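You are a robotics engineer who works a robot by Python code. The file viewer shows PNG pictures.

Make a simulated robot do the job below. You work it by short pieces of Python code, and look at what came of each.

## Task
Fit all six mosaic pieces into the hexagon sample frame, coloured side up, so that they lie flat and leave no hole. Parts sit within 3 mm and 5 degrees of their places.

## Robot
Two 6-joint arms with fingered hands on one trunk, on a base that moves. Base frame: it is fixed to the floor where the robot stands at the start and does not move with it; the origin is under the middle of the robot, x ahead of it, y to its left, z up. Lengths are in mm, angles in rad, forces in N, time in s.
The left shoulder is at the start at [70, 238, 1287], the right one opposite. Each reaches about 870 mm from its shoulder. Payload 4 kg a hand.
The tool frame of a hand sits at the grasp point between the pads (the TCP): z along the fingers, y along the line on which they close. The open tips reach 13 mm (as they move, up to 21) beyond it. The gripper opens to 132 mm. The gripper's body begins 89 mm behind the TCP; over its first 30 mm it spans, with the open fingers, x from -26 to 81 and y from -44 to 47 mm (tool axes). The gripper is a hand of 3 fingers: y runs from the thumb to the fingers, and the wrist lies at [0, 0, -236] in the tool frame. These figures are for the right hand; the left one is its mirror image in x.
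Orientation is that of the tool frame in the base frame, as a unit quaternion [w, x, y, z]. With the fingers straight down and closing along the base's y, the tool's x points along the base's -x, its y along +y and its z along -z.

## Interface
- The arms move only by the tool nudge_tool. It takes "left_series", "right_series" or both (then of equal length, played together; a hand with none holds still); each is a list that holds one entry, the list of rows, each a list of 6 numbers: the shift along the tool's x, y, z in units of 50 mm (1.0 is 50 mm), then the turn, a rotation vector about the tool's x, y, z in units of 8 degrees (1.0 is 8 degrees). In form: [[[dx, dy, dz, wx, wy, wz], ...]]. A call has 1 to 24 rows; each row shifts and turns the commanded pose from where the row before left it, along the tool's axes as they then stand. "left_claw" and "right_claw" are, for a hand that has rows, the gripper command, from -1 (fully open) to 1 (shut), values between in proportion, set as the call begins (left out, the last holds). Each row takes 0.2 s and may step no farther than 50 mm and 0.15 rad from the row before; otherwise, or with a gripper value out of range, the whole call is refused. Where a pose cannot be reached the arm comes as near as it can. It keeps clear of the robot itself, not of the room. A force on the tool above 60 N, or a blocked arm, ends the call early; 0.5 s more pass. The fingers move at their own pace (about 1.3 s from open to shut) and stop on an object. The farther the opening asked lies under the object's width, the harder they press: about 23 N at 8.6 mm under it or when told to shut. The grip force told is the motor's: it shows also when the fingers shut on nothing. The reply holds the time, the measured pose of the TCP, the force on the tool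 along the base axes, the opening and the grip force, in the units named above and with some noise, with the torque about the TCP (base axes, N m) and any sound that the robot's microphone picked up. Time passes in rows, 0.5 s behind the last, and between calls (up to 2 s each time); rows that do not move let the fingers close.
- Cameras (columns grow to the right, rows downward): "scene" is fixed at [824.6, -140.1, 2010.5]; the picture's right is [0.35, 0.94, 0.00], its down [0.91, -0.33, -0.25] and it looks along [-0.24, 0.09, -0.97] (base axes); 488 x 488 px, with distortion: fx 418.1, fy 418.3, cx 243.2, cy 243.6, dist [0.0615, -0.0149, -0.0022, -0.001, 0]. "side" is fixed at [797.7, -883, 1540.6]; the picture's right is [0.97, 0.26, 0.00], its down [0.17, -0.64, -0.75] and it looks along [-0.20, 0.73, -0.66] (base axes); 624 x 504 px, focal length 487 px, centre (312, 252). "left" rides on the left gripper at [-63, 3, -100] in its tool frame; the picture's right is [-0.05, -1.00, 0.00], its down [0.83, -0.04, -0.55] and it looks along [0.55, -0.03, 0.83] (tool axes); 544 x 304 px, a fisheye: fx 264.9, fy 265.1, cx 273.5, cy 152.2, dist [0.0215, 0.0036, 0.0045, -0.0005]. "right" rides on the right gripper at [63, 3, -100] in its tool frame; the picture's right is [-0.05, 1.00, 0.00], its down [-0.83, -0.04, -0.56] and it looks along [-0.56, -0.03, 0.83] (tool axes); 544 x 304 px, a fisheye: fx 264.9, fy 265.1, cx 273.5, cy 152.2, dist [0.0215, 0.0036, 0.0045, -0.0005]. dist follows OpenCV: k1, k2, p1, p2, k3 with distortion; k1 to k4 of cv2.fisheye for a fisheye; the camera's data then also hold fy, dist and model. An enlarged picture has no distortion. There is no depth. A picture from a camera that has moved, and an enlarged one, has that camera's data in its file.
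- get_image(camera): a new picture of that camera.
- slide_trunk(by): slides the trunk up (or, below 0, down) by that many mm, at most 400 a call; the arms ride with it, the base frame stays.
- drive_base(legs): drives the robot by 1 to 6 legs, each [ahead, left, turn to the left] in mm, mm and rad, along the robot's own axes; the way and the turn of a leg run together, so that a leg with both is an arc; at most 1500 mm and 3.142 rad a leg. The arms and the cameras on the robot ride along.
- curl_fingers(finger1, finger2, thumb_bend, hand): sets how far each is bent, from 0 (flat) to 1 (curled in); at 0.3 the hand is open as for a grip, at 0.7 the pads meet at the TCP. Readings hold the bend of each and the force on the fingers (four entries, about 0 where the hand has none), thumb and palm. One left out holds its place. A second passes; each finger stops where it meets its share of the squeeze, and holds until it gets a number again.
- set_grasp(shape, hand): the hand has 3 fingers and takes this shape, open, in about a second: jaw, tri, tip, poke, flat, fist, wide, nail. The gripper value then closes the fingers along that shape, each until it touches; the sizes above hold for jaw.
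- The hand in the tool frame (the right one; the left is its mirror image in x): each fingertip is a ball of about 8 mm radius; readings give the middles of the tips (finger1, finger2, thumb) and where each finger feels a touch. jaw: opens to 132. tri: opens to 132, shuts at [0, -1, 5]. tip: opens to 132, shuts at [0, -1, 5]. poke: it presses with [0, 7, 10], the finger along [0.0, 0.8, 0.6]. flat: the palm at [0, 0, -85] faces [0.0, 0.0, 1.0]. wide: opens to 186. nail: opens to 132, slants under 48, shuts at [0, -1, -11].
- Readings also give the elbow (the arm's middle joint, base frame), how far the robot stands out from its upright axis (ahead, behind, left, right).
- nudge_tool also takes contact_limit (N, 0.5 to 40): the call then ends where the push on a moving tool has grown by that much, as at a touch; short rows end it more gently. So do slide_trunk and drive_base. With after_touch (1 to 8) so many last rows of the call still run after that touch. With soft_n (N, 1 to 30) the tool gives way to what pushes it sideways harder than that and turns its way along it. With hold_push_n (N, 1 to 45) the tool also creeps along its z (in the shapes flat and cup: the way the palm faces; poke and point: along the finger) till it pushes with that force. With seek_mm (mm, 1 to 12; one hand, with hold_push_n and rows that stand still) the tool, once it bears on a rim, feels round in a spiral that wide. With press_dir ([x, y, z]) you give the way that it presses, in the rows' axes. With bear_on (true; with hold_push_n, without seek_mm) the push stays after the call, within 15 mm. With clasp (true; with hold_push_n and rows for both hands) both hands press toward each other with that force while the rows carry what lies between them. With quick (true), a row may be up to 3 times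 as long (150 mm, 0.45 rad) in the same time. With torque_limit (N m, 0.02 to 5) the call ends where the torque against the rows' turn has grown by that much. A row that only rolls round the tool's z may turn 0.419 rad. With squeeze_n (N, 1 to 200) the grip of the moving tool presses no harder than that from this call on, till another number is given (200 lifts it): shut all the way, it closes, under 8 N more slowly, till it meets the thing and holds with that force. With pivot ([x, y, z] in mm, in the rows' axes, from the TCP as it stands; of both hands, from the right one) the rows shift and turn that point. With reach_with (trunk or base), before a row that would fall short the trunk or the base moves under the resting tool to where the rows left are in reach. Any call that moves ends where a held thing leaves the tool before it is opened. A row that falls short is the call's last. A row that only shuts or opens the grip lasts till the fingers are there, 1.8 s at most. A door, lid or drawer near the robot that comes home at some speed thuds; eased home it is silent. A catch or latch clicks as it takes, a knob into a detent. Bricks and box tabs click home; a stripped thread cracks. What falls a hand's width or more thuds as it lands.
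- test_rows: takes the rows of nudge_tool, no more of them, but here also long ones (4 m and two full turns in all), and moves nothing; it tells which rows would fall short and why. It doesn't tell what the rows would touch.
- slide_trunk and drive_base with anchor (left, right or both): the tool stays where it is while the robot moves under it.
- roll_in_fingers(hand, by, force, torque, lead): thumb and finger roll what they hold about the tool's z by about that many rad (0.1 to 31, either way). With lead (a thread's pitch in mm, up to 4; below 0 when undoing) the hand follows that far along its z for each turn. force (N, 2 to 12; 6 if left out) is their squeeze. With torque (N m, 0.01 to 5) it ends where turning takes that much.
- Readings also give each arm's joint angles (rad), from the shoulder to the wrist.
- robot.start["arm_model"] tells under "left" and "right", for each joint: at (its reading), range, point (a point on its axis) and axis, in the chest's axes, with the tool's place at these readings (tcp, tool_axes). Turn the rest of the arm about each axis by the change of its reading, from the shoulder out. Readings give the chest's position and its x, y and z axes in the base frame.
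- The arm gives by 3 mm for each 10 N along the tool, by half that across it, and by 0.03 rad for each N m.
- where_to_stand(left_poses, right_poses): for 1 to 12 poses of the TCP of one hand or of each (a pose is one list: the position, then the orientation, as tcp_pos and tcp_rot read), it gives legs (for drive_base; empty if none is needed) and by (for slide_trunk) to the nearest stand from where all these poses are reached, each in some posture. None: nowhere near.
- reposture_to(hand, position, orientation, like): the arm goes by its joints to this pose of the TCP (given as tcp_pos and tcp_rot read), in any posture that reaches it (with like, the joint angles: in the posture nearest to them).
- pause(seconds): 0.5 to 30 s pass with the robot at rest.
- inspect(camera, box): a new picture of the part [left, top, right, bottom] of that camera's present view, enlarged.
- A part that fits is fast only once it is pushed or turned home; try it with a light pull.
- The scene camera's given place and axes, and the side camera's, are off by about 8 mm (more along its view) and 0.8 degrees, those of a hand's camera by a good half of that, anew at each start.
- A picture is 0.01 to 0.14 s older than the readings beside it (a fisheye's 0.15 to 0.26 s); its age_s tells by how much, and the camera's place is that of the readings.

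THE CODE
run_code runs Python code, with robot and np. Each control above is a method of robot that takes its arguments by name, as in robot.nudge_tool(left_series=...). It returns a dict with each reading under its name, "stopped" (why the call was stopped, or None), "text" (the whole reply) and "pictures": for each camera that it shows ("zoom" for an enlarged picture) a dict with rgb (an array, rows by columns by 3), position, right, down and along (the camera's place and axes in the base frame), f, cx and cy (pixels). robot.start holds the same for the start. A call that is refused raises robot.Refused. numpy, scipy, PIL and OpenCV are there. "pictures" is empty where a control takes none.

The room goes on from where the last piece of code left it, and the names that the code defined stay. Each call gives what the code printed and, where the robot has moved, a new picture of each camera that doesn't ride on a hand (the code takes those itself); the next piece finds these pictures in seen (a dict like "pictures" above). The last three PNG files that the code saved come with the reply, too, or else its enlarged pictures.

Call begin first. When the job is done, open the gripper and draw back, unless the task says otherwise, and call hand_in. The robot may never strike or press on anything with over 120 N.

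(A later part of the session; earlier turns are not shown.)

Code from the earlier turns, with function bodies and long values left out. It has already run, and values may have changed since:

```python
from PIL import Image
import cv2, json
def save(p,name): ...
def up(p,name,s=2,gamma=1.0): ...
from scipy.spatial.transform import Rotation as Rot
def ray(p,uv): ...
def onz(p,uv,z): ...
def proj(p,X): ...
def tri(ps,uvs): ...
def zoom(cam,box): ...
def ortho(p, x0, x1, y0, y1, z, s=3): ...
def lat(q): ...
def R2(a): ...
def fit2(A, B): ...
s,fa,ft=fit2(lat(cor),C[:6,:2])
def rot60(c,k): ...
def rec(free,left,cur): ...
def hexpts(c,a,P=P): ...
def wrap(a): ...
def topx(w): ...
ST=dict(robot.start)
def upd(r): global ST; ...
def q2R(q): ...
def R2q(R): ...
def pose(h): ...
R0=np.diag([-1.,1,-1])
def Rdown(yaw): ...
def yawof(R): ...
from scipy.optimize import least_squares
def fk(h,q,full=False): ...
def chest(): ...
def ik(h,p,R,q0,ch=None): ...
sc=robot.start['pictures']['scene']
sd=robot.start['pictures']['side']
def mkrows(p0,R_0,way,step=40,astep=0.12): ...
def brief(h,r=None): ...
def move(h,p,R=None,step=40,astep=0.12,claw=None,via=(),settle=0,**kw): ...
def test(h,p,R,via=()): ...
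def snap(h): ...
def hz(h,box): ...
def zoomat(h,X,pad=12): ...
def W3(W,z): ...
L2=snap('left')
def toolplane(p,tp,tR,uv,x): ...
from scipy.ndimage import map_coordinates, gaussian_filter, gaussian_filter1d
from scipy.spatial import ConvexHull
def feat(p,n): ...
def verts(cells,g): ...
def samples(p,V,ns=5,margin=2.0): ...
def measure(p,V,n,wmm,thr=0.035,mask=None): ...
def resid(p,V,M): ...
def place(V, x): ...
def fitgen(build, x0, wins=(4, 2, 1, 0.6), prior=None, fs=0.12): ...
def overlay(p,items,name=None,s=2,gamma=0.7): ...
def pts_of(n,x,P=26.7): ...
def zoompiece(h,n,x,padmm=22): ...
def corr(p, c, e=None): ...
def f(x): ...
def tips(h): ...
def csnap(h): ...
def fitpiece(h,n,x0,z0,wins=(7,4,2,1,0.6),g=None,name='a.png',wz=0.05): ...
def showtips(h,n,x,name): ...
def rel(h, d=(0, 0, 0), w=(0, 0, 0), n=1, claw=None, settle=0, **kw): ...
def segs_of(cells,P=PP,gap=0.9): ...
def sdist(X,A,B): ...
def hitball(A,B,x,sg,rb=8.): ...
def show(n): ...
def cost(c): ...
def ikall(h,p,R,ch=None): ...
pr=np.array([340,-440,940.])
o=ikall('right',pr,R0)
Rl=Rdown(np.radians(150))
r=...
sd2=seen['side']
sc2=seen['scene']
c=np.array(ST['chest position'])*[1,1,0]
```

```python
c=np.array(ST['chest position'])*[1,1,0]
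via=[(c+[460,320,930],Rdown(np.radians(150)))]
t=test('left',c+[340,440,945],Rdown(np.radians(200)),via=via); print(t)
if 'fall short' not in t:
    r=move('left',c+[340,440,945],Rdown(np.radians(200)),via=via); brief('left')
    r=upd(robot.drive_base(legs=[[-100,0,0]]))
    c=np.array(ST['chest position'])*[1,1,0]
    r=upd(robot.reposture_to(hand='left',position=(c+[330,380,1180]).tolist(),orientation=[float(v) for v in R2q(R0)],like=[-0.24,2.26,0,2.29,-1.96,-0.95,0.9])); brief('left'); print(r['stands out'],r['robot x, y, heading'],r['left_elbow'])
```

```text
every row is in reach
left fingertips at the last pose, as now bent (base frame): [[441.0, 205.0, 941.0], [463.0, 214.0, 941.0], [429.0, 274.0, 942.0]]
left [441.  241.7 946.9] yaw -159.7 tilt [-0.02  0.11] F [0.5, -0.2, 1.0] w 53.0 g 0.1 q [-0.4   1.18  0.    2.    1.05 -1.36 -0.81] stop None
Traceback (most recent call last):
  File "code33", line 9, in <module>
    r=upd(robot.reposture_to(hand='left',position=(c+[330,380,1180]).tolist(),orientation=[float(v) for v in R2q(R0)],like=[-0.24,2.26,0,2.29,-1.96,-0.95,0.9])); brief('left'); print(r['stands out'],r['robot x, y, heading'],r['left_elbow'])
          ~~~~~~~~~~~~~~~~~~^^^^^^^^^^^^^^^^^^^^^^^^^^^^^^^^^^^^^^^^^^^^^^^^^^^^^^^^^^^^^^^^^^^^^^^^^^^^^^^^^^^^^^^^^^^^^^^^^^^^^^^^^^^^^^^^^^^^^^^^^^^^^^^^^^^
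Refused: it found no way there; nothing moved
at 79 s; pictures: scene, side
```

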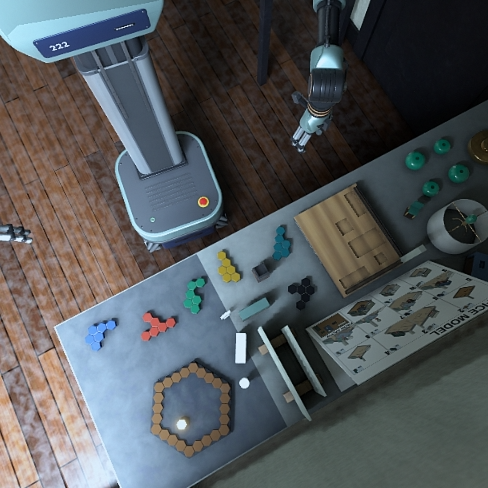

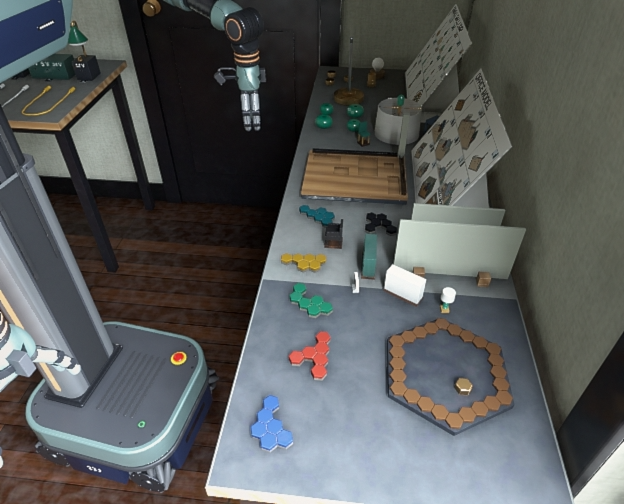

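```python
def jway(h,qs,n=8):
    cp,cR=chest(); q0=np.array(ST[h+'_joint angles']); way=[]
    for q1 in qs:
        q1=np.array(q1,float)
        for t in np.linspace(0,1,n+1)[1:]:
            a,b=fk(h,q0+(q1-q0)*t); way.append((cR@a+cp,cR@b))
        q0=q1
    return way
way=jway('left',[[0.0,0.35,0,2.35,0.3,-0.7,-0.8]])
for p,R in way: print(p.round(0),R[:,2].round(2))
t=test('left',*way[-1],via=way[:-1]); print(t)
if 'fall short' not in t:
    r=move('left',*way[-1],via=way[:-1],claw=0.6); brief('left'); print(r['stands out'],r['robot x, y, heading'],r['left_elbow'])
```

```text
[381. 209. 953.] [ 0.18 -0.06 -0.98]
[424. 173. 972.] [ 0.36 -0.11 -0.93]
[ 466.  140. 1002.] [ 0.53 -0.17 -0.83]
[ 503.  109. 1043.] [ 0.68 -0.21 -0.71]
[ 534.   82. 1094.] [ 0.8  -0.24 -0.55]
[ 557.   60. 1152.] [ 0.9  -0.25 -0.37]
[ 570.   44. 1216.] [ 0.96 -0.24 -0.17]
[ 573.   34. 1283.] [ 0.98 -0.21  0.03]
every row is in reach
left fingertips at the last pose, as now bent (base frame): [[569.0, 0.0, 1294.0], [572.0, 14.0, 1313.0], [582.0, 61.0, 1262.0]]
left [ 573.2   34.3 1283.9] yaw -155.3 tilt [ 56.01 -11.95] F [-0.2, 0.9, 0.2] w 26.2 g 0.0 q [-0.01  0.38  0.    2.36  0.29 -0.7  -0.76] stop None
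[597.0, 250.0, 424.0, 610.0] [0.3, -195.4, 0.001] [95.9, 161.1, 1088.1]
at 82 s; pictures: scene, side
```

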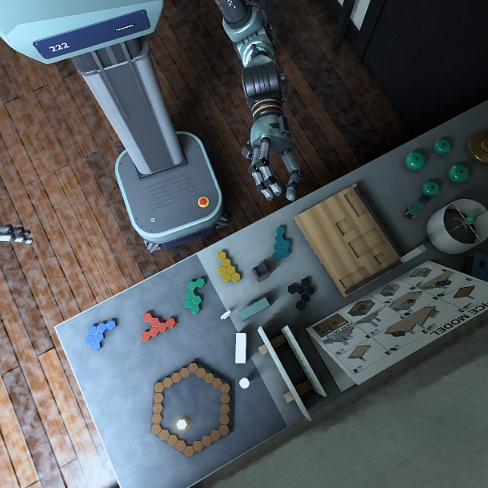

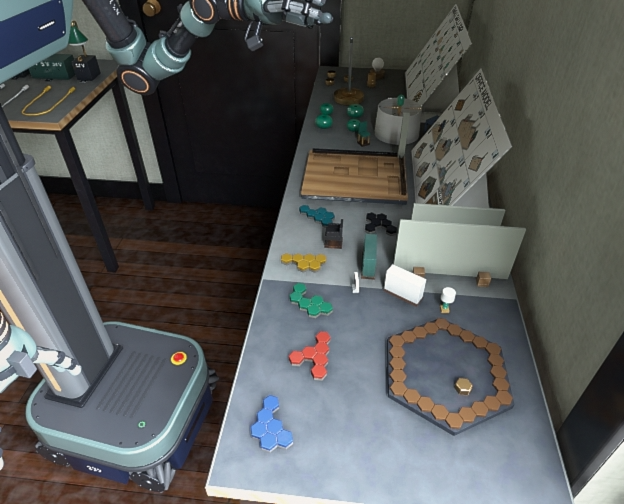

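```python
way=jway('left',[[-0.05,0.35,0,2.35,0.1,0.9,-0.8]])
for p,R in way[-2:]: print(p.round(0),R[:,2].round(2))
t=test('left',*way[-1],via=way[:-1]); print(t)
if 'fall short' not in t:
    r=move('left',*way[-1],via=way[:-1],claw=0.6); brief('left'); print(r['stands out'],r['robot x, y, heading'],r['left_elbow'])
print('wall foot line',onz(sc,[(196,484),(300,422)],780).round(0), onz(sd,[(575,500),(516,300)],780).round(0))
```

```text
[ 368.   19. 1489.] [ 0.14 -0.27  0.95]
[ 322.   19. 1489.] [-0.06 -0.27  0.96]
left hand would fall short: row 4, 5, 6, 7, 8 (row 4: the arm can't take that pose from this posture; short by 29.0 mm and 0.14 rad; another posture of the arm reaches the last pose; with reach_with the robot looks for a place from which the rows are in reach)
left fingertips at the last pose, as now bent (base frame): [[312.0, -3.0, 1486.0], [297.0, 14.0, 1489.0], [337.0, 32.0, 1496.0]]
wall foot line [[1086. -367.  780.]
 [1043.  -56.  780.]] [[1099. -487.  780.]
 [1031.  -82.  780.]]
at 82 s; pictures: scene, side
```

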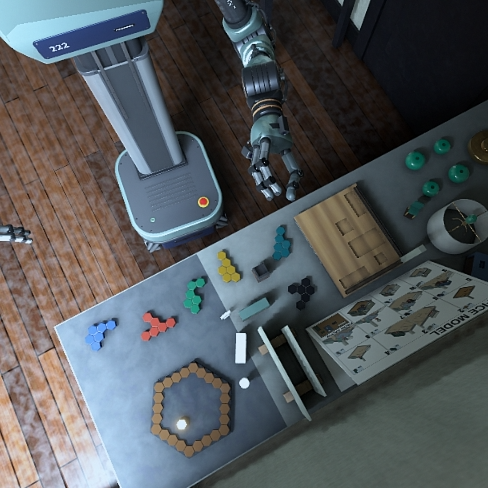

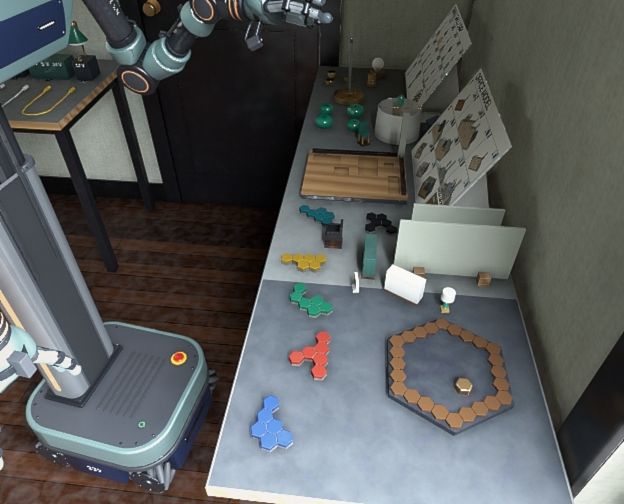

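```python
for q5 in (2.6,-2.6):
    way=jway('left',[[-0.05,0.35,0,2.35,q5,-0.95,-0.8]],12)
    print(q5,[tuple(p.round(0).tolist()) for p,R in way[2::3]])
    t=test('left',*way[-1],via=way[:-1]); print(t)
```

```text
2.6 [(534.0, -48.0, 1268.0), (468.0, -112.0, 1295.0), (390.0, -129.0, 1357.0), (326.0, -85.0, 1429.0)]
every row is in reach
left fingertips at the last pose, as now bent (base frame): [[322.0, -70.0, 1448.0], [344.0, -78.0, 1442.0], [315.0, -100.0, 1416.0]]
-2.6 [(564.0, 142.0, 1310.0), (503.0, 209.0, 1381.0), (411.0, 196.0, 1459.0), (329.0, 102.0, 1497.0)]
every row is in reach
left fingertips at the last pose, as now bent (base frame): [[342.0, 123.0, 1499.0], [352.0, 101.0, 1501.0], [308.0, 94.0, 1499.0]]
at 82 s; pictures: scene, side
```

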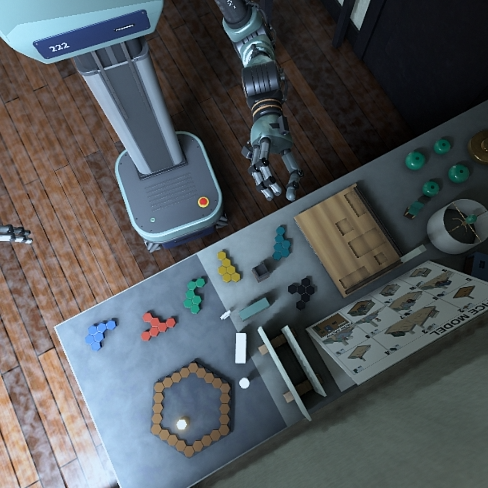

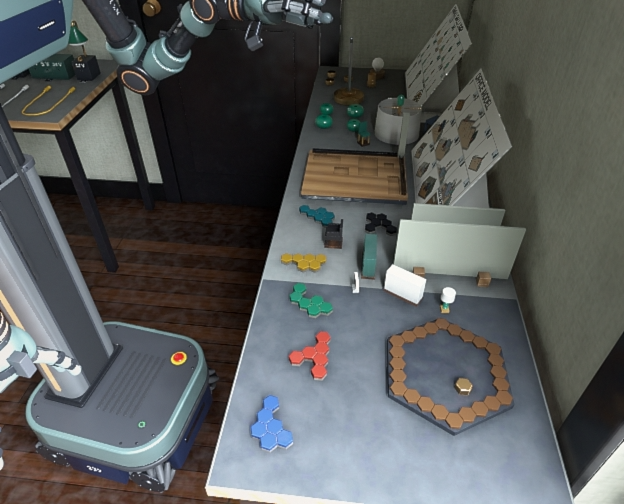

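```python
way=jway('left',[[-0.05,0.35,0,2.35,-2.6,-0.95,-0.8]],12)
r=move('left',*way[-1],via=way[:-1],claw=0.6); brief('left'); print(r['stands out'])
def goto(x,y,th=0.):
    bx,by,bh=ST['robot x, y, heading']; d=R2(bh).T@np.array([x-bx,y-by]); legs=[[float(d[0]),float(d[1]),0.]]
    if abs(th-bh)>0.02: legs.append([0.,0.,float(th-bh)])
    r=upd(robot.drive_base(legs=legs)); print('base',r['robot x, y, heading'],r['stopped']); return r
goto(460,20); brief('right')
r=move('right',[850,-330,920],R0,settle=3,claw=-1); brief('right')
up(snap('right'),'a.png',2,0.8)
```

```text
left [ 328.2  103.  1494.1] yaw -80.6 tilt [-1.45  4.74] F [-0.3, 0.6, 0.2] w 26.2 g 0.0 q [-0.07  0.37  0.    2.36 -2.58 -0.97 -0.81] stop None
[395.0, 250.0, 421.0, 610.0]
base [455.9, 22.0, -0.005] None
right [ 797.8 -422.   940.2] yaw -0.1 tilt [0. 0.] F [0.2, -0.1, 0.4] w 131.9 g 0.0 q [-0.41  1.18  0.    1.99  1.05 -1.35 -1.18] stop None
right [ 851.1 -330.2  919.7] yaw -0.1 tilt [-0.11 -0.11] F [-0.8, 0.0, 0.1] w 131.9 g 0.0 q [-0.07  0.49  0.    1.94  0.5  -1.82 -1.4 ] stop None
at 97 s; pictures: scene, side, a.png
```

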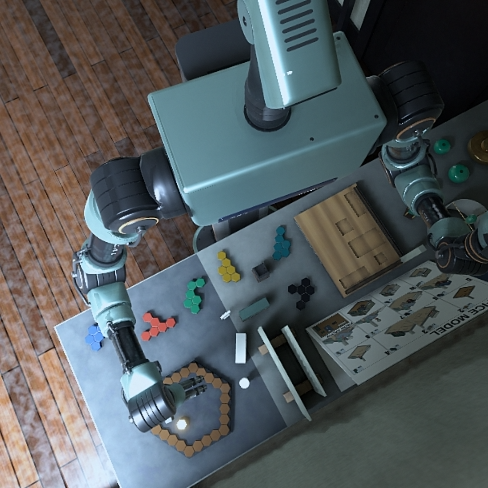

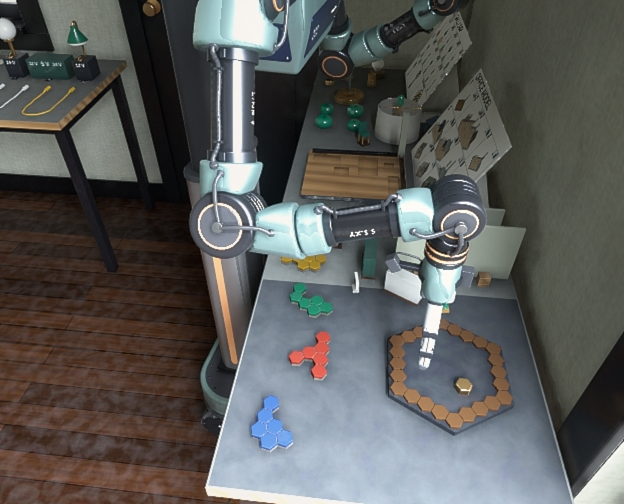

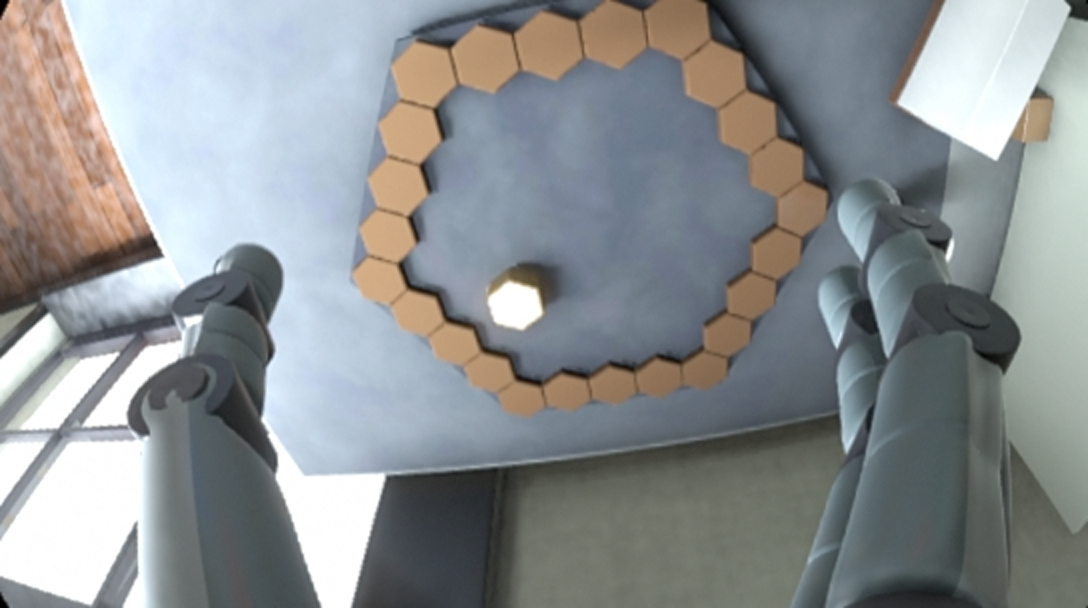

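```python
for i in range(6):
    p=snap('right'); print(p['position'],p['along'],p['right'])
for i in range(6):
    r=upd(robot.pause(seconds=0.5)); p=snap('right'); tp,tR=pose('right'); print(tp,r['right_tcp_rot'],'cam',p['position'],(tR.T@(p['position']-tp)).round(1),(tR.T@p['along']).round(4),(tR.T@p['right']).round(4))
```

```text
[ 787.2 -324.7 1019.3] [ 0.553  -0.0316 -0.8326] [ 0.0546  0.9985 -0.0017]
[ 787.2 -324.7 1019.3] [ 0.553  -0.0316 -0.8326] [ 0.0546  0.9985 -0.0017]
[ 787.2 -324.7 1019.3] [ 0.553  -0.0316 -0.8326] [ 0.0546  0.9985 -0.0017]
[ 787.2 -324.7 1019.3] [ 0.553  -0.0316 -0.8326] [ 0.0546  0.9985 -0.0017]
[ 787.2 -324.7 1019.3] [ 0.553  -0.0316 -0.8326] [ 0.0546  0.9985 -0.0017]
[ 787.2 -324.7 1019.3] [ 0.553  -0.0316 -0.8326] [ 0.0546  0.9985 -0.0017]
[ 850.9 -330.5  919.7] [0.0, 0.001, 1.0, 0.0] cam [ 786.9 -325.1 1019.3] [ 64.    5.3 -99.6] [-0.5534 -0.0304  0.8324] [-0.0527  0.9986  0.0014]
[ 850.8 -330.6  919.7] [0.0, 0.001, 1.0, 0.0] cam [ 786.8 -325.2 1019.3] [ 64.    5.3 -99.6] [-0.5534 -0.0303  0.8324] [-0.0527  0.9985  0.0013]
[ 850.9 -330.6  919.7] [0.0, 0.001, 1.0, 0.0] cam [ 786.9 -325.1 1019.3] [ 64.    5.4 -99.6] [-0.5535 -0.0303  0.8324] [-0.0527  0.9985  0.0013]
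[ 850.9 -330.6  919.7] [0.0, 0.001, 1.0, 0.0] cam [ 786.9 -325.1 1019.3] [ 64.    5.4 -99.6] [-0.5535 -0.0303  0.8324] [-0.0527  0.9985  0.0012]
[ 850.9 -330.5  919.7] [0.0, 0.001, 1.0, 0.0] cam [ 786.9 -325.1 1019.3] [ 64.    5.3 -99.6] [-0.5535 -0.0303  0.8324] [-0.0527  0.9985  0.0012]
[ 850.9 -330.6  919.7] [0.0, 0.001, 1.0, 0.0] cam [ 786.9 -325.1 1019.3] [ 64.    5.4 -99.6] [-0.5535 -0.0303  0.8324] [-0.0527  0.9985  0.0012]
at 100 s; pictures: scene, side
```

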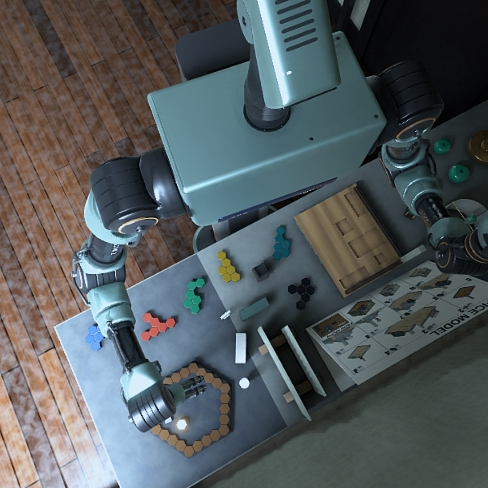

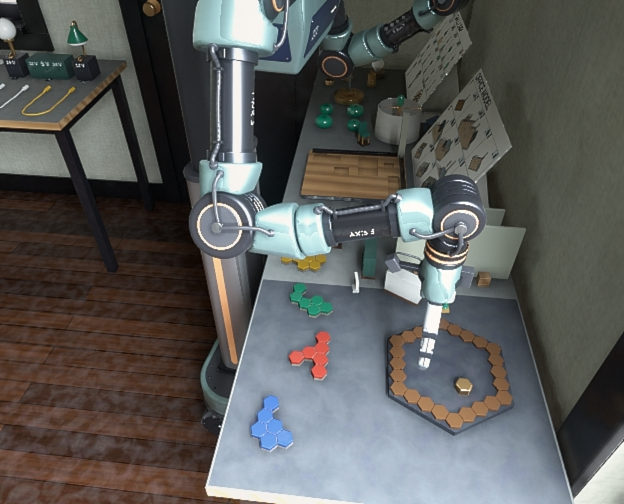

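```python
FC=np.array([901.,-317.])
RIM=np.array([(q,r) for q in range(-4,5) for r in range(-4,5) if max(abs(q),abs(r),abs(q+r))==4])
def zoomframe(h='right'):
    X=W3(lat(RIM)*28@R2(fa).T+FC,797); p=snap(h); uv=proj(p,X); lo=np.maximum(uv.min(0)-8,[110,0]); hi=np.minimum(uv.max(0)+8,[430,304])
    z=hz(h,[lo[0],lo[1],hi[0],hi[1]]); z['q']=np.array(ST[h+'_joint angles']); z['ch']=chest(); return z
RZ=[]
for yd,back,zz in [(0,0,920),(0,20,880),(0,-10,845),(50,10,900),(-50,10,930),(-100,10,890),(-100,10,850),(-150,5,920),(-200,10,900),(-200,0,860)]:
    y=np.radians(yd); p=np.r_[FC-back*np.array([np.cos(y),np.sin(y)]),zz]
    if abs(wrap(y-yawof(pose('right')[1])))>0.1 and pose('right')[0][2]<885:
        move('right',[*pose('right')[0][:2],895])
    r=move('right',p,Rdown(y),settle=3); brief('right')
    if r['stopped']: break
    RZ.append(zoomframe())
Image.fromarray(np.vstack([np.hstack([cv2.resize(z['rgb'],(300,300)) for z in RZ[i:i+5]]) for i in (0,5)]).astype(np.uint8)).save('a.png')
up(RZ[2],'b.png',2)
```

```text
right [ 900.2 -315.9  919.4] yaw -0.1 tilt [0. 0.] F [-0.1, 0.3, 0.2] w 131.9 g 0.1 q [ 0.1   0.35  0.    1.78  0.36 -1.87 -1.5 ] stop None
right [ 881.1 -315.8  880.6] yaw 0.5 tilt [-0.12  0.11] F [0.5, 0.8, 0.0] w 131.9 g 0.1 q [ 0.02  0.34  0.    1.75  0.35 -1.76 -1.52] stop None
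right [ 912.2 -317.6  845.4] yaw -0.1 tilt [ 0.11 -0.  ] F [-0.3, -0.2, 0.0] w 131.9 g 0.0 q [ 0.11  0.28  0.    1.54  0.28 -1.65 -1.58] stop None
right [ 895.5 -324.2  901.1] yaw 49.8 tilt [-0.21 -0.1 ] F [-0.1, -0.2, 0.9] w 131.9 g 0.0 q [ 0.08  0.37  0.    1.74  0.38 -1.81 -2.38] stop None
right [ 894.8 -310.6  930.5] yaw -49.9 tilt [0. 0.] F [0.7, 0.1, 0.4] w 131.9 g 0.1 q [ 0.09  0.35  0.    1.83  0.36 -1.91 -0.61] stop None
right [ 902.3 -307.1  890. ] yaw -100.1 tilt [-0.09 -0.07] F [-0.3, -0.1, -0.1] w 131.9 g 0.2 q [ 0.09  0.29  0.    1.71  0.3  -1.79  0.21] stop None
right [ 902.4 -305.7  849.5] yaw -100.0 tilt [-0.09 -0.07] F [0.6, 0.3, -0.9] w 131.9 g 0.0 q [ 0.08  0.26  0.    1.6   0.26 -1.68  0.18] stop None
right [ 904.8 -316.4  921.6] yaw -149.7 tilt [0.22 0.06] F [0.1, -1.0, 0.2] w 131.9 g 0.1 q [ 0.12  0.34  0.    1.77  0.36 -1.87  1.11] stop None
right [ 910.4 -319.   899.9] yaw 159.6 tilt [ 0. -0.] F [-0.3, -0.9, 0.7] w 131.9 g 0.1 q [ 0.13  0.32  0.    1.69  0.33 -1.81  1.96] stop None
right [ 900.4 -316.5  860.1] yaw 160.1 tilt [-0.11  0.02] F [0.3, 0.2, -0.1] w 131.9 g 0.0 q [ 0.08  0.3   0.    1.62  0.3  -1.7   1.93] stop None
at 121 s; pictures: scene, side, a.png, b.png
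```

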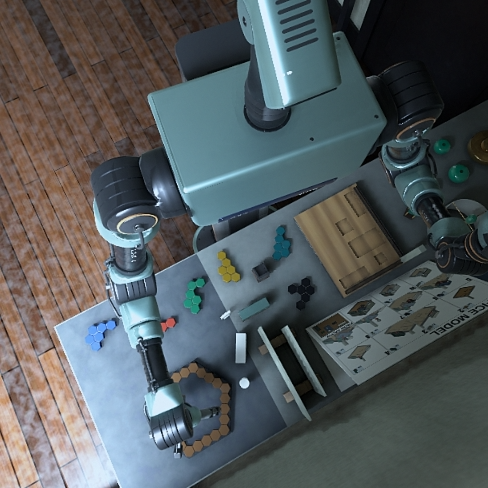

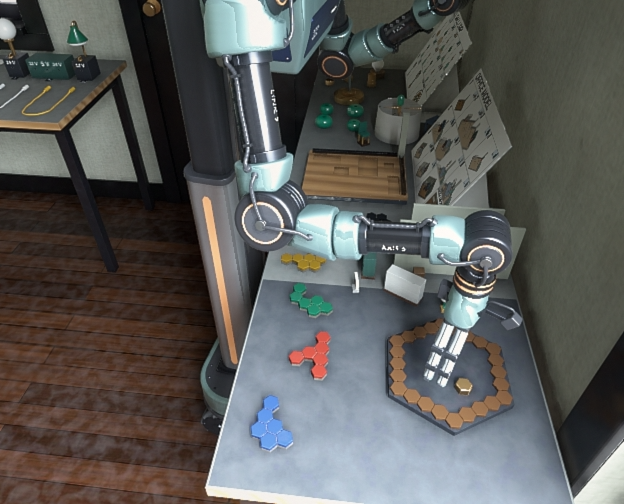

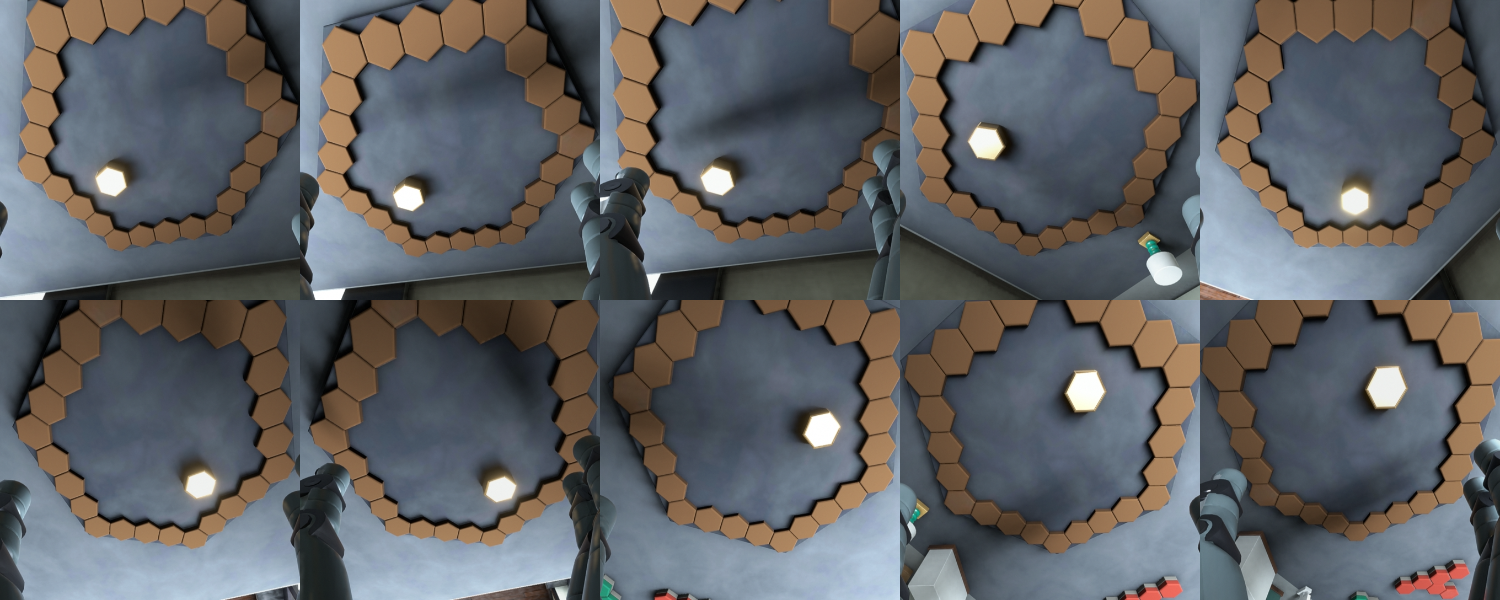

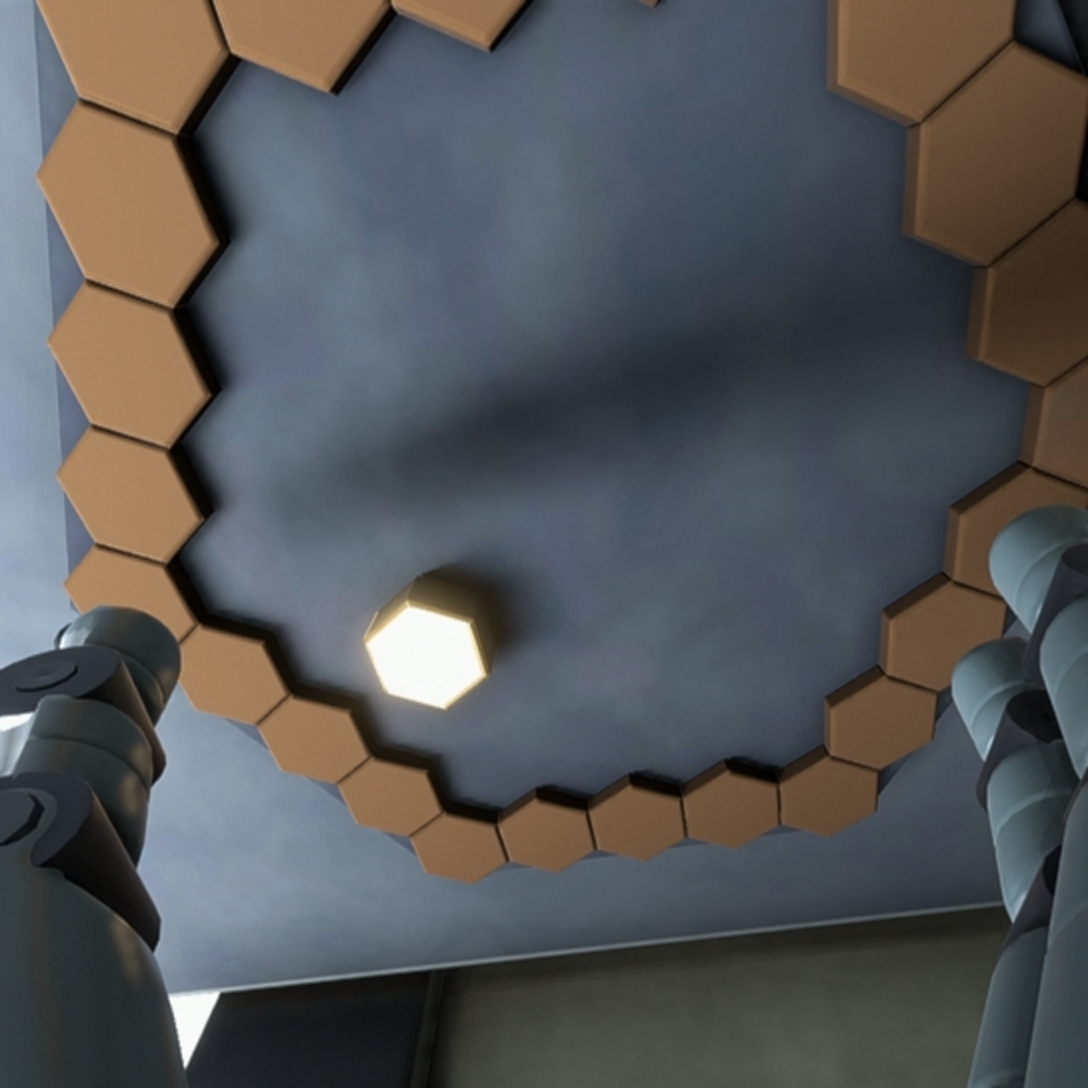

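```python
_samples=samples
def measure(p,V,n,wmm,thr=0.035,mask=None):
    I,J,T,N,u,sc=samples(p,V); f=feat(p,n); H,W=f.shape
    if n=='rim' or p.get('toponly'):
        k=(I%18<12)&(J%18<12); I,J,T,N,u=I[k],J[k],T[k],N[k],u[k]
    k=(u[:,0]>5)&(u[:,0]<W-6)&(u[:,1]>5)&(u[:,1]<H-6); I,J,T,N,u=I[k],J[k],T[k],N[k],u[k]
    X=V[I]*(1-T[:,None])+V[J]*T[:,None]
    sc=p['f']/np.median((X-p['position'])@p['along']) if len(X) else 1
    w=max(wmm*sc,2.5); ts=np.arange(-w-3,w+3.01,0.5)
    pts=u[:,None,:]+N[:,None,:]*ts[None,:,None]; tg=np.stack([-N[:,1],N[:,0]],1)
    prof=np.mean([map_coordinates(f,[pts[...,1]+k*tg[:,1:2],pts[...,0]+k*tg[:,0:1]],order=1,mode='nearest') for k in (-2,-1,0,1,2)],0)
    g=-gaussian_filter1d(prof,1.6,axis=1,order=1)*8; g[:,:5]=0; g[:,-5:]=0
    k=g.argmax(1); ii=np.arange(len(k)); k=np.clip(k,1,len(ts)-2)
    y0,y1,y2=g[ii,k-1],g[ii,k],g[ii,k+1]; dt=np.clip(0.5*(y0-y2)/(y0-2*y1+y2-1e-12),-1,1)*0.5
    m=u+N*(ts[k]+dt)[:,None]
    ok=(y1>thr)&(k>5)&(k<len(ts)-6)&(m[:,0]>3)&(m[:,0]<W-4)&(m[:,1]>3)&(m[:,1]<H-4)
    if mask is not None: ok&=~mask[np.clip(m[:,1].astype(int),0,H-1),np.clip(m[:,0].astype(int),0,W-1)]
    return dict(I=I[ok],J=J[ok],T=T[ok],N=N[ok],m=m[ok],sc=sc)
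def samples(p,V,ns=5,margin=2.0):
    uv=proj(p,V); n=len(V)//18; hulls=[ConvexHull(uv[i*18:i*18+18]) for i in range(n)]
    scs=p['f']/((V[::18]-p['position'])@p['along'])
    I,J,T,N,Ci=[],[],[],[],[]
    for i,h in enumerate(hulls):
        for (a,b),eq in zip(h.simplices,h.equations):
            a+=18*i; b+=18*i
            if np.linalg.norm(V[a]-V[b])<10: continue
            for t in np.linspace(.18,.82,ns):
                I.append(a);J.append(b);T.append(t);N.append(eq[:2]);Ci.append(i)
    I,J,T,N,Ci=map(np.array,(I,J,T,N,Ci))
    X=V[I]*(1-T[:,None])+V[J]*T[:,None]; u=proj(p,X); ok=np.ones(len(I),bool); sc=scs[Ci]
    for i,h in enumerate(hulls):
        for off in (0,margin):
            d=((u+N*(off*sc)[:,None])@h.equations[:,:2].T+h.equations[:,2]).max(1)
            ok&=~((d<0.3*sc)&(Ci!=i))
    return I[ok],J[ok],T[ok],N[ok],u[ok],np.median(sc)
GR=dict(P=26.3,gap=0.6,c=0.7,hc=6)
ic=[(0,-4),(4,-4),(-4,1),(4,-1),(-4,3)]; iu=np.array([(460,847),(828,800),(130,497),(1060,300),(128,192)])/2
k=[0,1,2,4]
s=least_squares(lambda x:(proj(RZ[2],place(W3(lat(np.array(ic)[k])*26.3,0),x))-iu[k]).ravel(),[901,-317,797,fa]); print(s.x,np.degrees(s.x[3]),s.fun.round(1))
xf0=s.x; per=[]
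for p in RZ:
    feat(p,'rim'); V=verts(RIM,GR)
    x,s,Ms=fitgen(lambda x:[(p,place(V,x),'rim')],np.r_[xf0,0,0],wins=(7,4,2,1,0.6),prior=lambda x:x[4:6]*5)
    per.append((x,Ms[0])); print(x[:3].round(2),np.degrees(x[3:]).round(2),np.median(abs(s.fun)).round(3),len(s.fun))
overlay(RZ[2],[(place(V,per[2][0]),per[2][1],(255,255,0))],'a.png')
```

```text
[ 898.36639894 -311.71967928  800.87789478    1.70614399] 97.75485008797652 [-0.6  1.4  1.2 -0.7 -1.2 -2.9  0.6  1.9]
[ 900.27 -312.62  803.44] [98.46  0.53 -0.1 ] 0.074 224
[ 897.84 -312.77  803.75] [ 9.844e+01  5.000e-01 -4.000e-02] 0.085 270
[ 898.86 -313.34  800.33] [98.54  0.76 -0.21] 0.068 153
[ 897.44 -318.08  801.69] [98.42  0.65  0.5 ] 0.087 236
[ 901.37 -310.32  801.35] [98.55  0.24 -0.41] 0.116 241
[ 905.83 -312.1   802.65] [98.49 -0.28 -0.55] 0.094 235
[ 906.6  -310.73  803.14] [98.35 -0.18 -0.53] 0.089 205
[ 908.68 -316.16  800.98] [ 9.854e+01 -5.300e-01  5.000e-02] 0.101 217
[ 905.81 -320.35  802.83] [ 9.848e+01 -9.000e-02  4.500e-01] 0.106 227
[ 907.83 -321.53  801.94] [98.47 -0.18  0.41] 0.12 214
at 121 s; pictures: a.png
```

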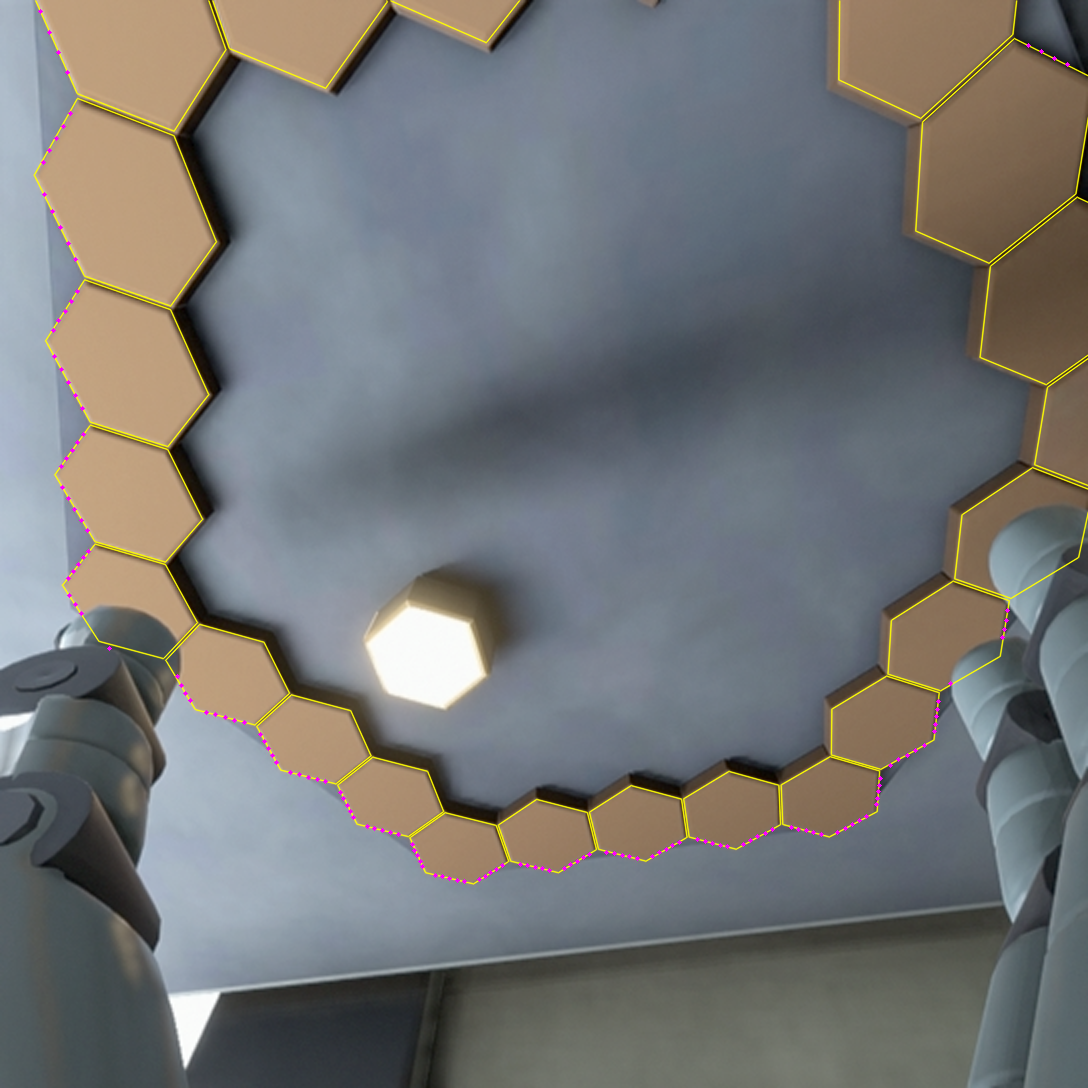

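```python
_measure=measure
def lum(p):
    if '_lum' not in p: p['_lum']=np.log(gaussian_filter(np.asarray(p['rgb']).astype(float).sum(2),0.6)+60)
    return p['_lum']
def grooves(p,V,n,wmm,mask=None):
    cen=V.reshape(-1,18,3)[:,:6].mean(1); rows=[]
    for i in range(len(cen)):
        for j in range(i):
            if np.linalg.norm(cen[i]-cen[j])<30:
                a=np.argsort(np.linalg.norm(V[i*18+6:i*18+12]-cen[j],axis=1))[:2]+i*18+6
                b=[j*18+6+np.linalg.norm(V[j*18+6:j*18+12]-V[k],axis=1).argmin() for k in a]
                for t in (.25,.42,.58,.75): rows.append((a[0],a[1],b[0],b[1],t))
    rows=np.array(rows); K=rows[:,:4].astype(int); t=rows[:,4]; Wt=np.stack([1-t,t,1-t,t],1)/2
    X=np.einsum('nk,nkd->nd',Wt,V[K]); u=proj(p,X); d=proj(p,V[K[:,1]])-proj(p,V[K[:,0]]); d/=np.linalg.norm(d,axis=1)[:,None]; N=np.stack([-d[:,1],d[:,0]],1)
    f=lum(p)*0.3 if n=='rim' else feat(p,n); H,W=f.shape
    sc=p['f']/np.median((X-p['position'])@p['along'])
    w=max(wmm*sc,2)+0.6*sc; ts=np.arange(-w-3,w+3.01,0.5); pts=u[:,None,:]+N[:,None,:]*ts[None,:,None]
    prof=np.mean([map_coordinates(f,[pts[...,1]+k*d[:,1:2],pts[...,0]+k*d[:,0:1]],order=1,mode='nearest') for k in (-2,-1,0,1,2)],0)
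    sg=max(0.35*sc,1.0)*2; g=gaussian_filter1d(prof,sg,axis=1,order=2)*sg**2; g[:,:4]=0; g[:,-4:]=0
    k=np.clip(g.argmax(1),1,len(ts)-2); ii=np.arange(len(k)); y0,y1,y2=g[ii,k-1],g[ii,k],g[ii,k+1]
    m=u+N*(ts[k]+np.clip(0.5*(y0-y2)/(y0-2*y1+y2-1e-12),-1,1)*0.5)[:,None]
    ok=(y1>0.012)&(k>4)&(k<len(ts)-5)&(m[:,0]>6)&(m[:,0]<W-7)&(m[:,1]>6)&(m[:,1]<H-7)
    if mask is not None: ok&=~mask[np.clip(m[:,1].astype(int),0,H-1),np.clip(m[:,0].astype(int),0,W-1)]
    return K[ok],Wt[ok],N[ok],m[ok]
def measure(p,V,n,wmm,thr=0.035,mask=None):
    M=_measure(p,V,n,wmm,thr,mask); z=np.zeros(len(M['T']))
    K=np.stack([M['I'],M['J'],M['I'],M['J']],1); Wt=np.stack([1-M['T'],M['T'],z,z],1); N=M['N']; m=M['m']; ne=len(m)
    if n!='black' and wmm<=2.5:
        a,b,c,d=grooves(p,V,n,wmm,mask); K=np.vstack([K,a]);Wt=np.vstack([Wt,b]);N=np.vstack([N,c]);m=np.vstack([m,d])
    return dict(K=K.astype(int),W=Wt,N=N,m=m,sc=M['sc'],ne=ne)
def resid(p,V,M):
    if not len(M['K']): return np.zeros(0)
    X=np.einsum('nk,nkd->nd',M['W'],V[M['K']])
    return np.sum((proj(p,X)-M['m'])*M['N'],1)/M['sc']
per2=[]
for p,(x0,_) in zip(RZ,per):
    x,s,Ms=fitgen(lambda x:[(p,place(verts(RIM,{**GR,'gap':x[6]}),x[:6]),'rim')],np.r_[x0,0.6],wins=(1.5,0.8,0.5))
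    per2.append((x,Ms[0])); print(x[:3].round(2),np.degrees(x[3:6]).round(2),x[6].round(2),np.median(abs(s.fun)).round(3),len(s.fun))
def corr2(p,c,e):
    q=corr(p,c,e[:3]); Rw=Rot.from_rotvec(e[3:]).as_matrix()
    for k in('right','down','along'): q[k]=Rw@q[k]
    return q
def f(x):
    V=place(verts(RIM,dict(P=x[4],gap=x[5],c=0.7,hc=6)),x[:4])
    r=[resid(corr2(p,x[6:12],x[12+6*i:18+6*i]),V,M)/0.15 for i,(p,(_,M)) in enumerate(zip(RZ,per2))]
    E=x[12:].reshape(-1,6)
    return np.concatenate(r+[x[6:9]/3,x[9:12]/0.006,(E[:,:3]/0.7).ravel(),(E[:,3:]/0.002).ravel()])
s=least_squares(f,np.r_[903,-316,802,np.radians(98.5),26.3,0.6,np.zeros(6+6*len(RZ))],loss='soft_l1',x_scale='jac'); x=s.x
print(x[:6].round(2),np.degrees(x[3]),'cam',x[6:9].round(2),np.degrees(x[9:12]).round(2),np.median(abs(s.fun))*0.15)
E=x[12:].reshape(-1,6)
for e,p in zip(E,RZ): print(e[:3].round(2),np.degrees(e[3:]).round(2),(p['tR'].T@(p['position']-p['tp'])).round(1),(p['tR'].T@p['along']).round(4))
xcal=x.copy()
overlay(RZ[2],[(place(verts(RIM,GR),per2[2][0][:6]),per2[2][1],(255,255,0))],'a.png')
```

```text
[ 900.63 -313.    802.66] [98.49  0.79 -0.18] 0.21 0.1 314
[ 898.09 -312.85  802.98] [98.5   0.61 -0.13] -0.16 0.117 363
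[ 899.24 -313.58  799.99] [98.5   0.87 -0.13] 0.24 0.103 224
[ 897.62 -318.03  800.89] [98.45  0.78  0.47] -0.07 0.099 323
[ 901.75 -310.94  800.77] [98.55  0.49 -0.29] 0.35 0.1 335
[ 905.86 -312.61  802.2 ] [ 9.852e+01 -9.000e-02 -5.100e-01] 0.2 0.13 326
[ 906.66 -311.21  802.91] [ 9.838e+01 -1.000e-02 -4.700e-01] 0.29 0.126 290
[ 908.59 -316.55  800.39] [ 9.85e+01 -2.40e-01  9.00e-02] 0.07 0.114 298
[ 905.48 -320.3   801.77] [ 9.846e+01 -3.000e-02  4.400e-01] -0.35 0.099 313
[ 907.5  -321.47  801.11] [98.45 -0.17  0.35] -0.37 0.115 296
[ 9.0353e+02 -3.1713e+02  8.0144e+02  1.7200e+00  2.6300e+01 -7.0000e-02] 98.47298321245991 cam [-5.31 -1.09 -0.04] [0.55 0.1  0.02] 0.12314820758649501
[-1.95 -0.06 -1.21] [-0.24 -0.01 -0.03] [  61.9    4.2 -103.5] [-0.554  -0.0298  0.832 ]
[ 0.37 -0.98 -1.6 ] [-0.12 -0.02 -0.03] [  65.     3.4 -102. ] [-0.5543 -0.0312  0.8317]
[-0.77 -0.25  1.62] [-0.33  0.   -0.02] [ 64.5   2.9 -99.4] [-0.5547 -0.0284  0.8316]
[-0.31  0.57  0.8 ] [-0.4  -0.19  0.01] [  63.6    3.4 -100.8] [-0.556  -0.0272  0.8306]
[0.7  0.26 0.7 ] [-0.17 -0.16 -0.07] [  64.     2.7 -100.6] [-0.5526 -0.03    0.8329]
[ 1.36 -0.05 -0.56] [-0.05 -0.03 -0.01] [  62.5    2.6 -101.2] [-0.5536 -0.0259  0.8324]
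[-0.04 -1.04 -1.36] [-0.14 -0.06  0.13] [  62.9    3.8 -101.6] [-0.5527 -0.0275  0.8329]
[-0.15  0.    1.35] [-0.25 -0.26 -0.02] [  64.7    3.1 -100.2] [-0.5565 -0.0292  0.8303]
[ 1.04  0.23 -0.23] [-0.44 -0.15  0.03] [  62.3    3.5 -101.5] [-0.5552 -0.0302  0.8312]
[-0.43  1.09  0.26] [-0.31 -0.07  0.04] [  63.7    3.9 -101.2] [-0.5541 -0.0293  0.832 ]
at 121 s; pictures: a.png
```

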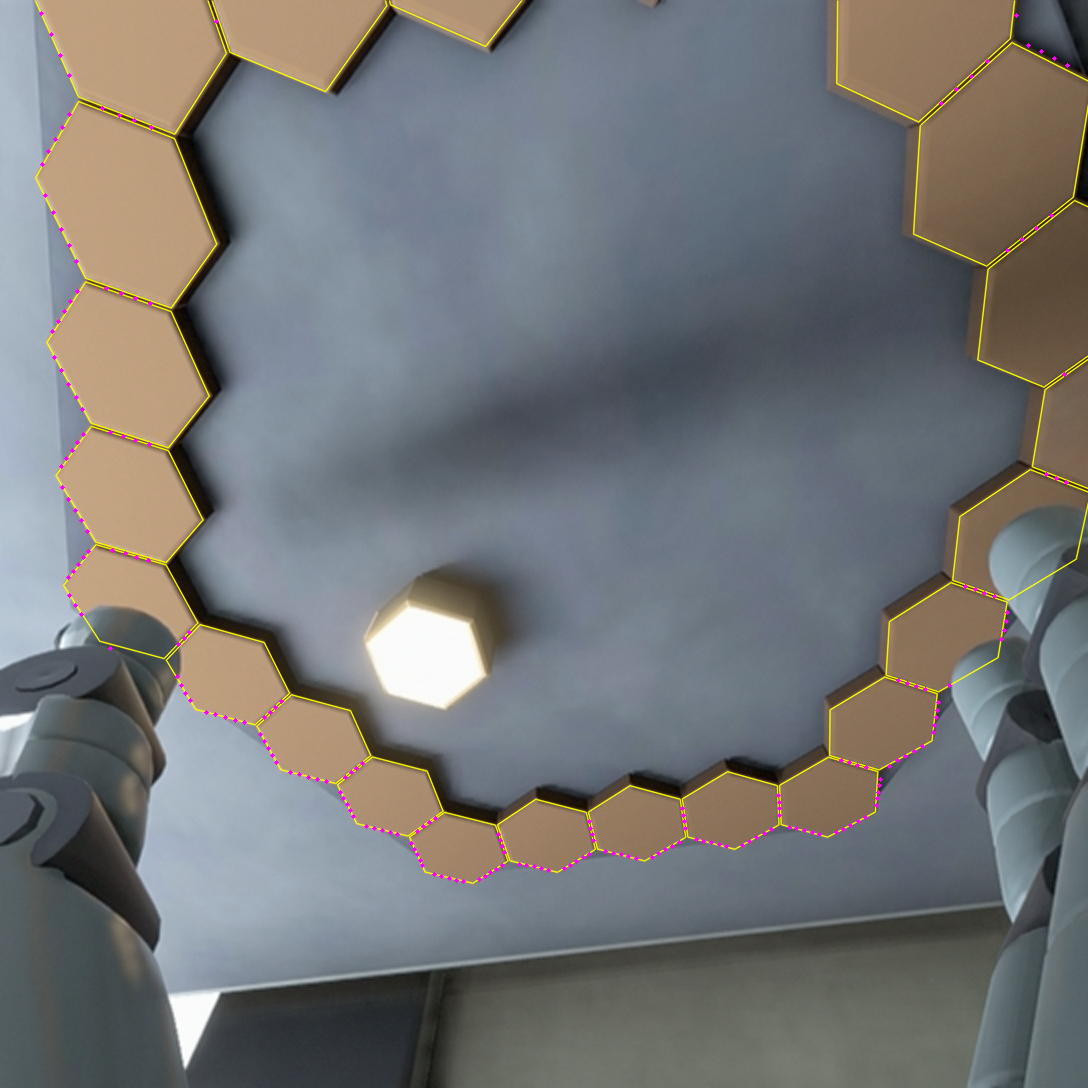

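```python
al=np.array([-0.5545,-0.029,0.8317]); al/=np.linalg.norm(al); rt=np.array([-0.0526,0.9986,0]); rt-=al*(rt@al); rt/=np.linalg.norm(rt)
CN=np.stack([rt,np.cross(al,rt),al],1)  # camera axes in the tool frame (nominal)
def intool(p,c):
    # the picture with its camera given in the tool frame
    q=dict(p); Rc=Rot.from_rotvec(c[3:6]).as_matrix()@CN
    q['position']=np.array([63,3,-100.])+c[:3]; q['right'],q['down'],q['along']=Rc.T
    if len(c)>6: q['f']=p['f']*(1+c[6]); q['cx']=p['cx']; 
    return q
def inworld(p,c,tp=None,tR=None):
    q=intool(p,c); tp=p['tp'] if tp is None else tp; tR=p['tR'] if tR is None else tR
    q['position']=tR@q['position']+tp
    for k in('right','down','along'): q[k]=tR@q[k]
    return q
def run(mode,usef):
    base=[]
    for p in RZ:
        Rc=np.stack([p['right'],p['down'],p['along']],1)@CN.T; pc=p['position']-Rc@[63,3,-100.]
        if mode=='tcp': base.append((p['tp'],p['tR']))
        elif mode=='cam': base.append((pc,Rc))
        elif mode=='avg': base.append(((pc+p['tp'])/2,Rot.from_matrix([Rc,p['tR']]).mean().as_matrix()))
        else:
            a,b=fk('right',p['q']); base.append((p['ch'][1]@a+p['ch'][0],Rot.from_matrix(p['ch'][1]@b).as_matrix()))
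    def f(x):
        V=place(verts(RIM,dict(P=x[6],gap=x[7],c=0.7,hc=6)),x[:6]); E=x[15:].reshape(-1,6); c=x[8:15] if usef else x[8:14]
        r=[resid(inworld(p,c,b[0]+e[:3],Rot.from_rotvec(e[3:]).as_matrix()@b[1]),V,M)/0.15 for p,(_,M),e,b in zip(RZ,per2,E,base)]
        return np.concatenate(r+[x[8:11]/3,x[11:14]/0.006,x[14:15]/0.01,(E[:,:3]/0.7).ravel(),(E[:,3:]/0.002).ravel()])
    s=least_squares(f,np.r_[903,-316,802,np.radians(98.5),0,0,26.3,0.2,np.zeros(7+6*len(RZ))],loss='soft_l1',x_scale='jac',max_nfev=25); x=s.x; E=x[15:].reshape(-1,6)
    print(mode,x[:3].round(2),np.degrees(x[3:6]).round(2),x[6:8].round(2),'cam',x[8:11].round(2),np.degrees(x[11:14]).round(2),x[14].round(4),'res',(np.median(abs(s.fun))*0.15).round(3),'sd',E[:,:3].std(0).round(2),np.degrees(E[:,3:]).std(0).round(2))
    return x
X={m:run(m,False) for m in ('tcp','cam','avg','fk')}
xx=run('avg',True)
```

```text
tcp [ 903.09 -316.09  800.62] [98.4   0.28  0.11] [26.43 -0.07] cam [-3.18 -0.52 -1.28] [0.57 0.19 0.04] -0.0 res 0.123 sd [0.85 1.29 0.67] [0.09 0.05 0.06]
cam [ 903.32 -315.73  800.56] [98.38  0.26  0.12] [26.6  -0.07] cam [-4.64 -1.07 -1.23] [0.55 0.19 0.11] 0.0 res 0.123 sd [0.93 0.5  1.14] [0.08 0.08 0.05]
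avg [ 902.95 -316.18  801.26] [9.848e+01 2.300e-01 3.000e-02] [26.38 -0.06] cam [-1.7  -0.03 -0.72] [ 0.42  0.09 -0.02] -0.0 res 0.124 sd [2.12 2.29 0.72] [0.15 0.11 0.06]
fk [ 903.1  -315.91  802.  ] [ 9.846e+01  9.000e-02 -1.200e-01] [26.49 -0.05] cam [-1.42 -0.12  0.01] [ 0.09 -0.05  0.01] -0.0 res 0.129 sd [2.36 2.23 0.56] [0.37 0.26 0.04]
avg [ 902.99 -316.2   801.54] [ 9.849e+01  2.900e-01 -3.000e-02] [26.36 -0.06] cam [-1.13 -0.01 -0.44] [ 0.18 -0.   -0.03] 0.0002 res 0.123 sd [2.52 2.64 0.72] [0.33 0.25 0.06]
at 121 s; pictures: none, as the robot has not moved
```

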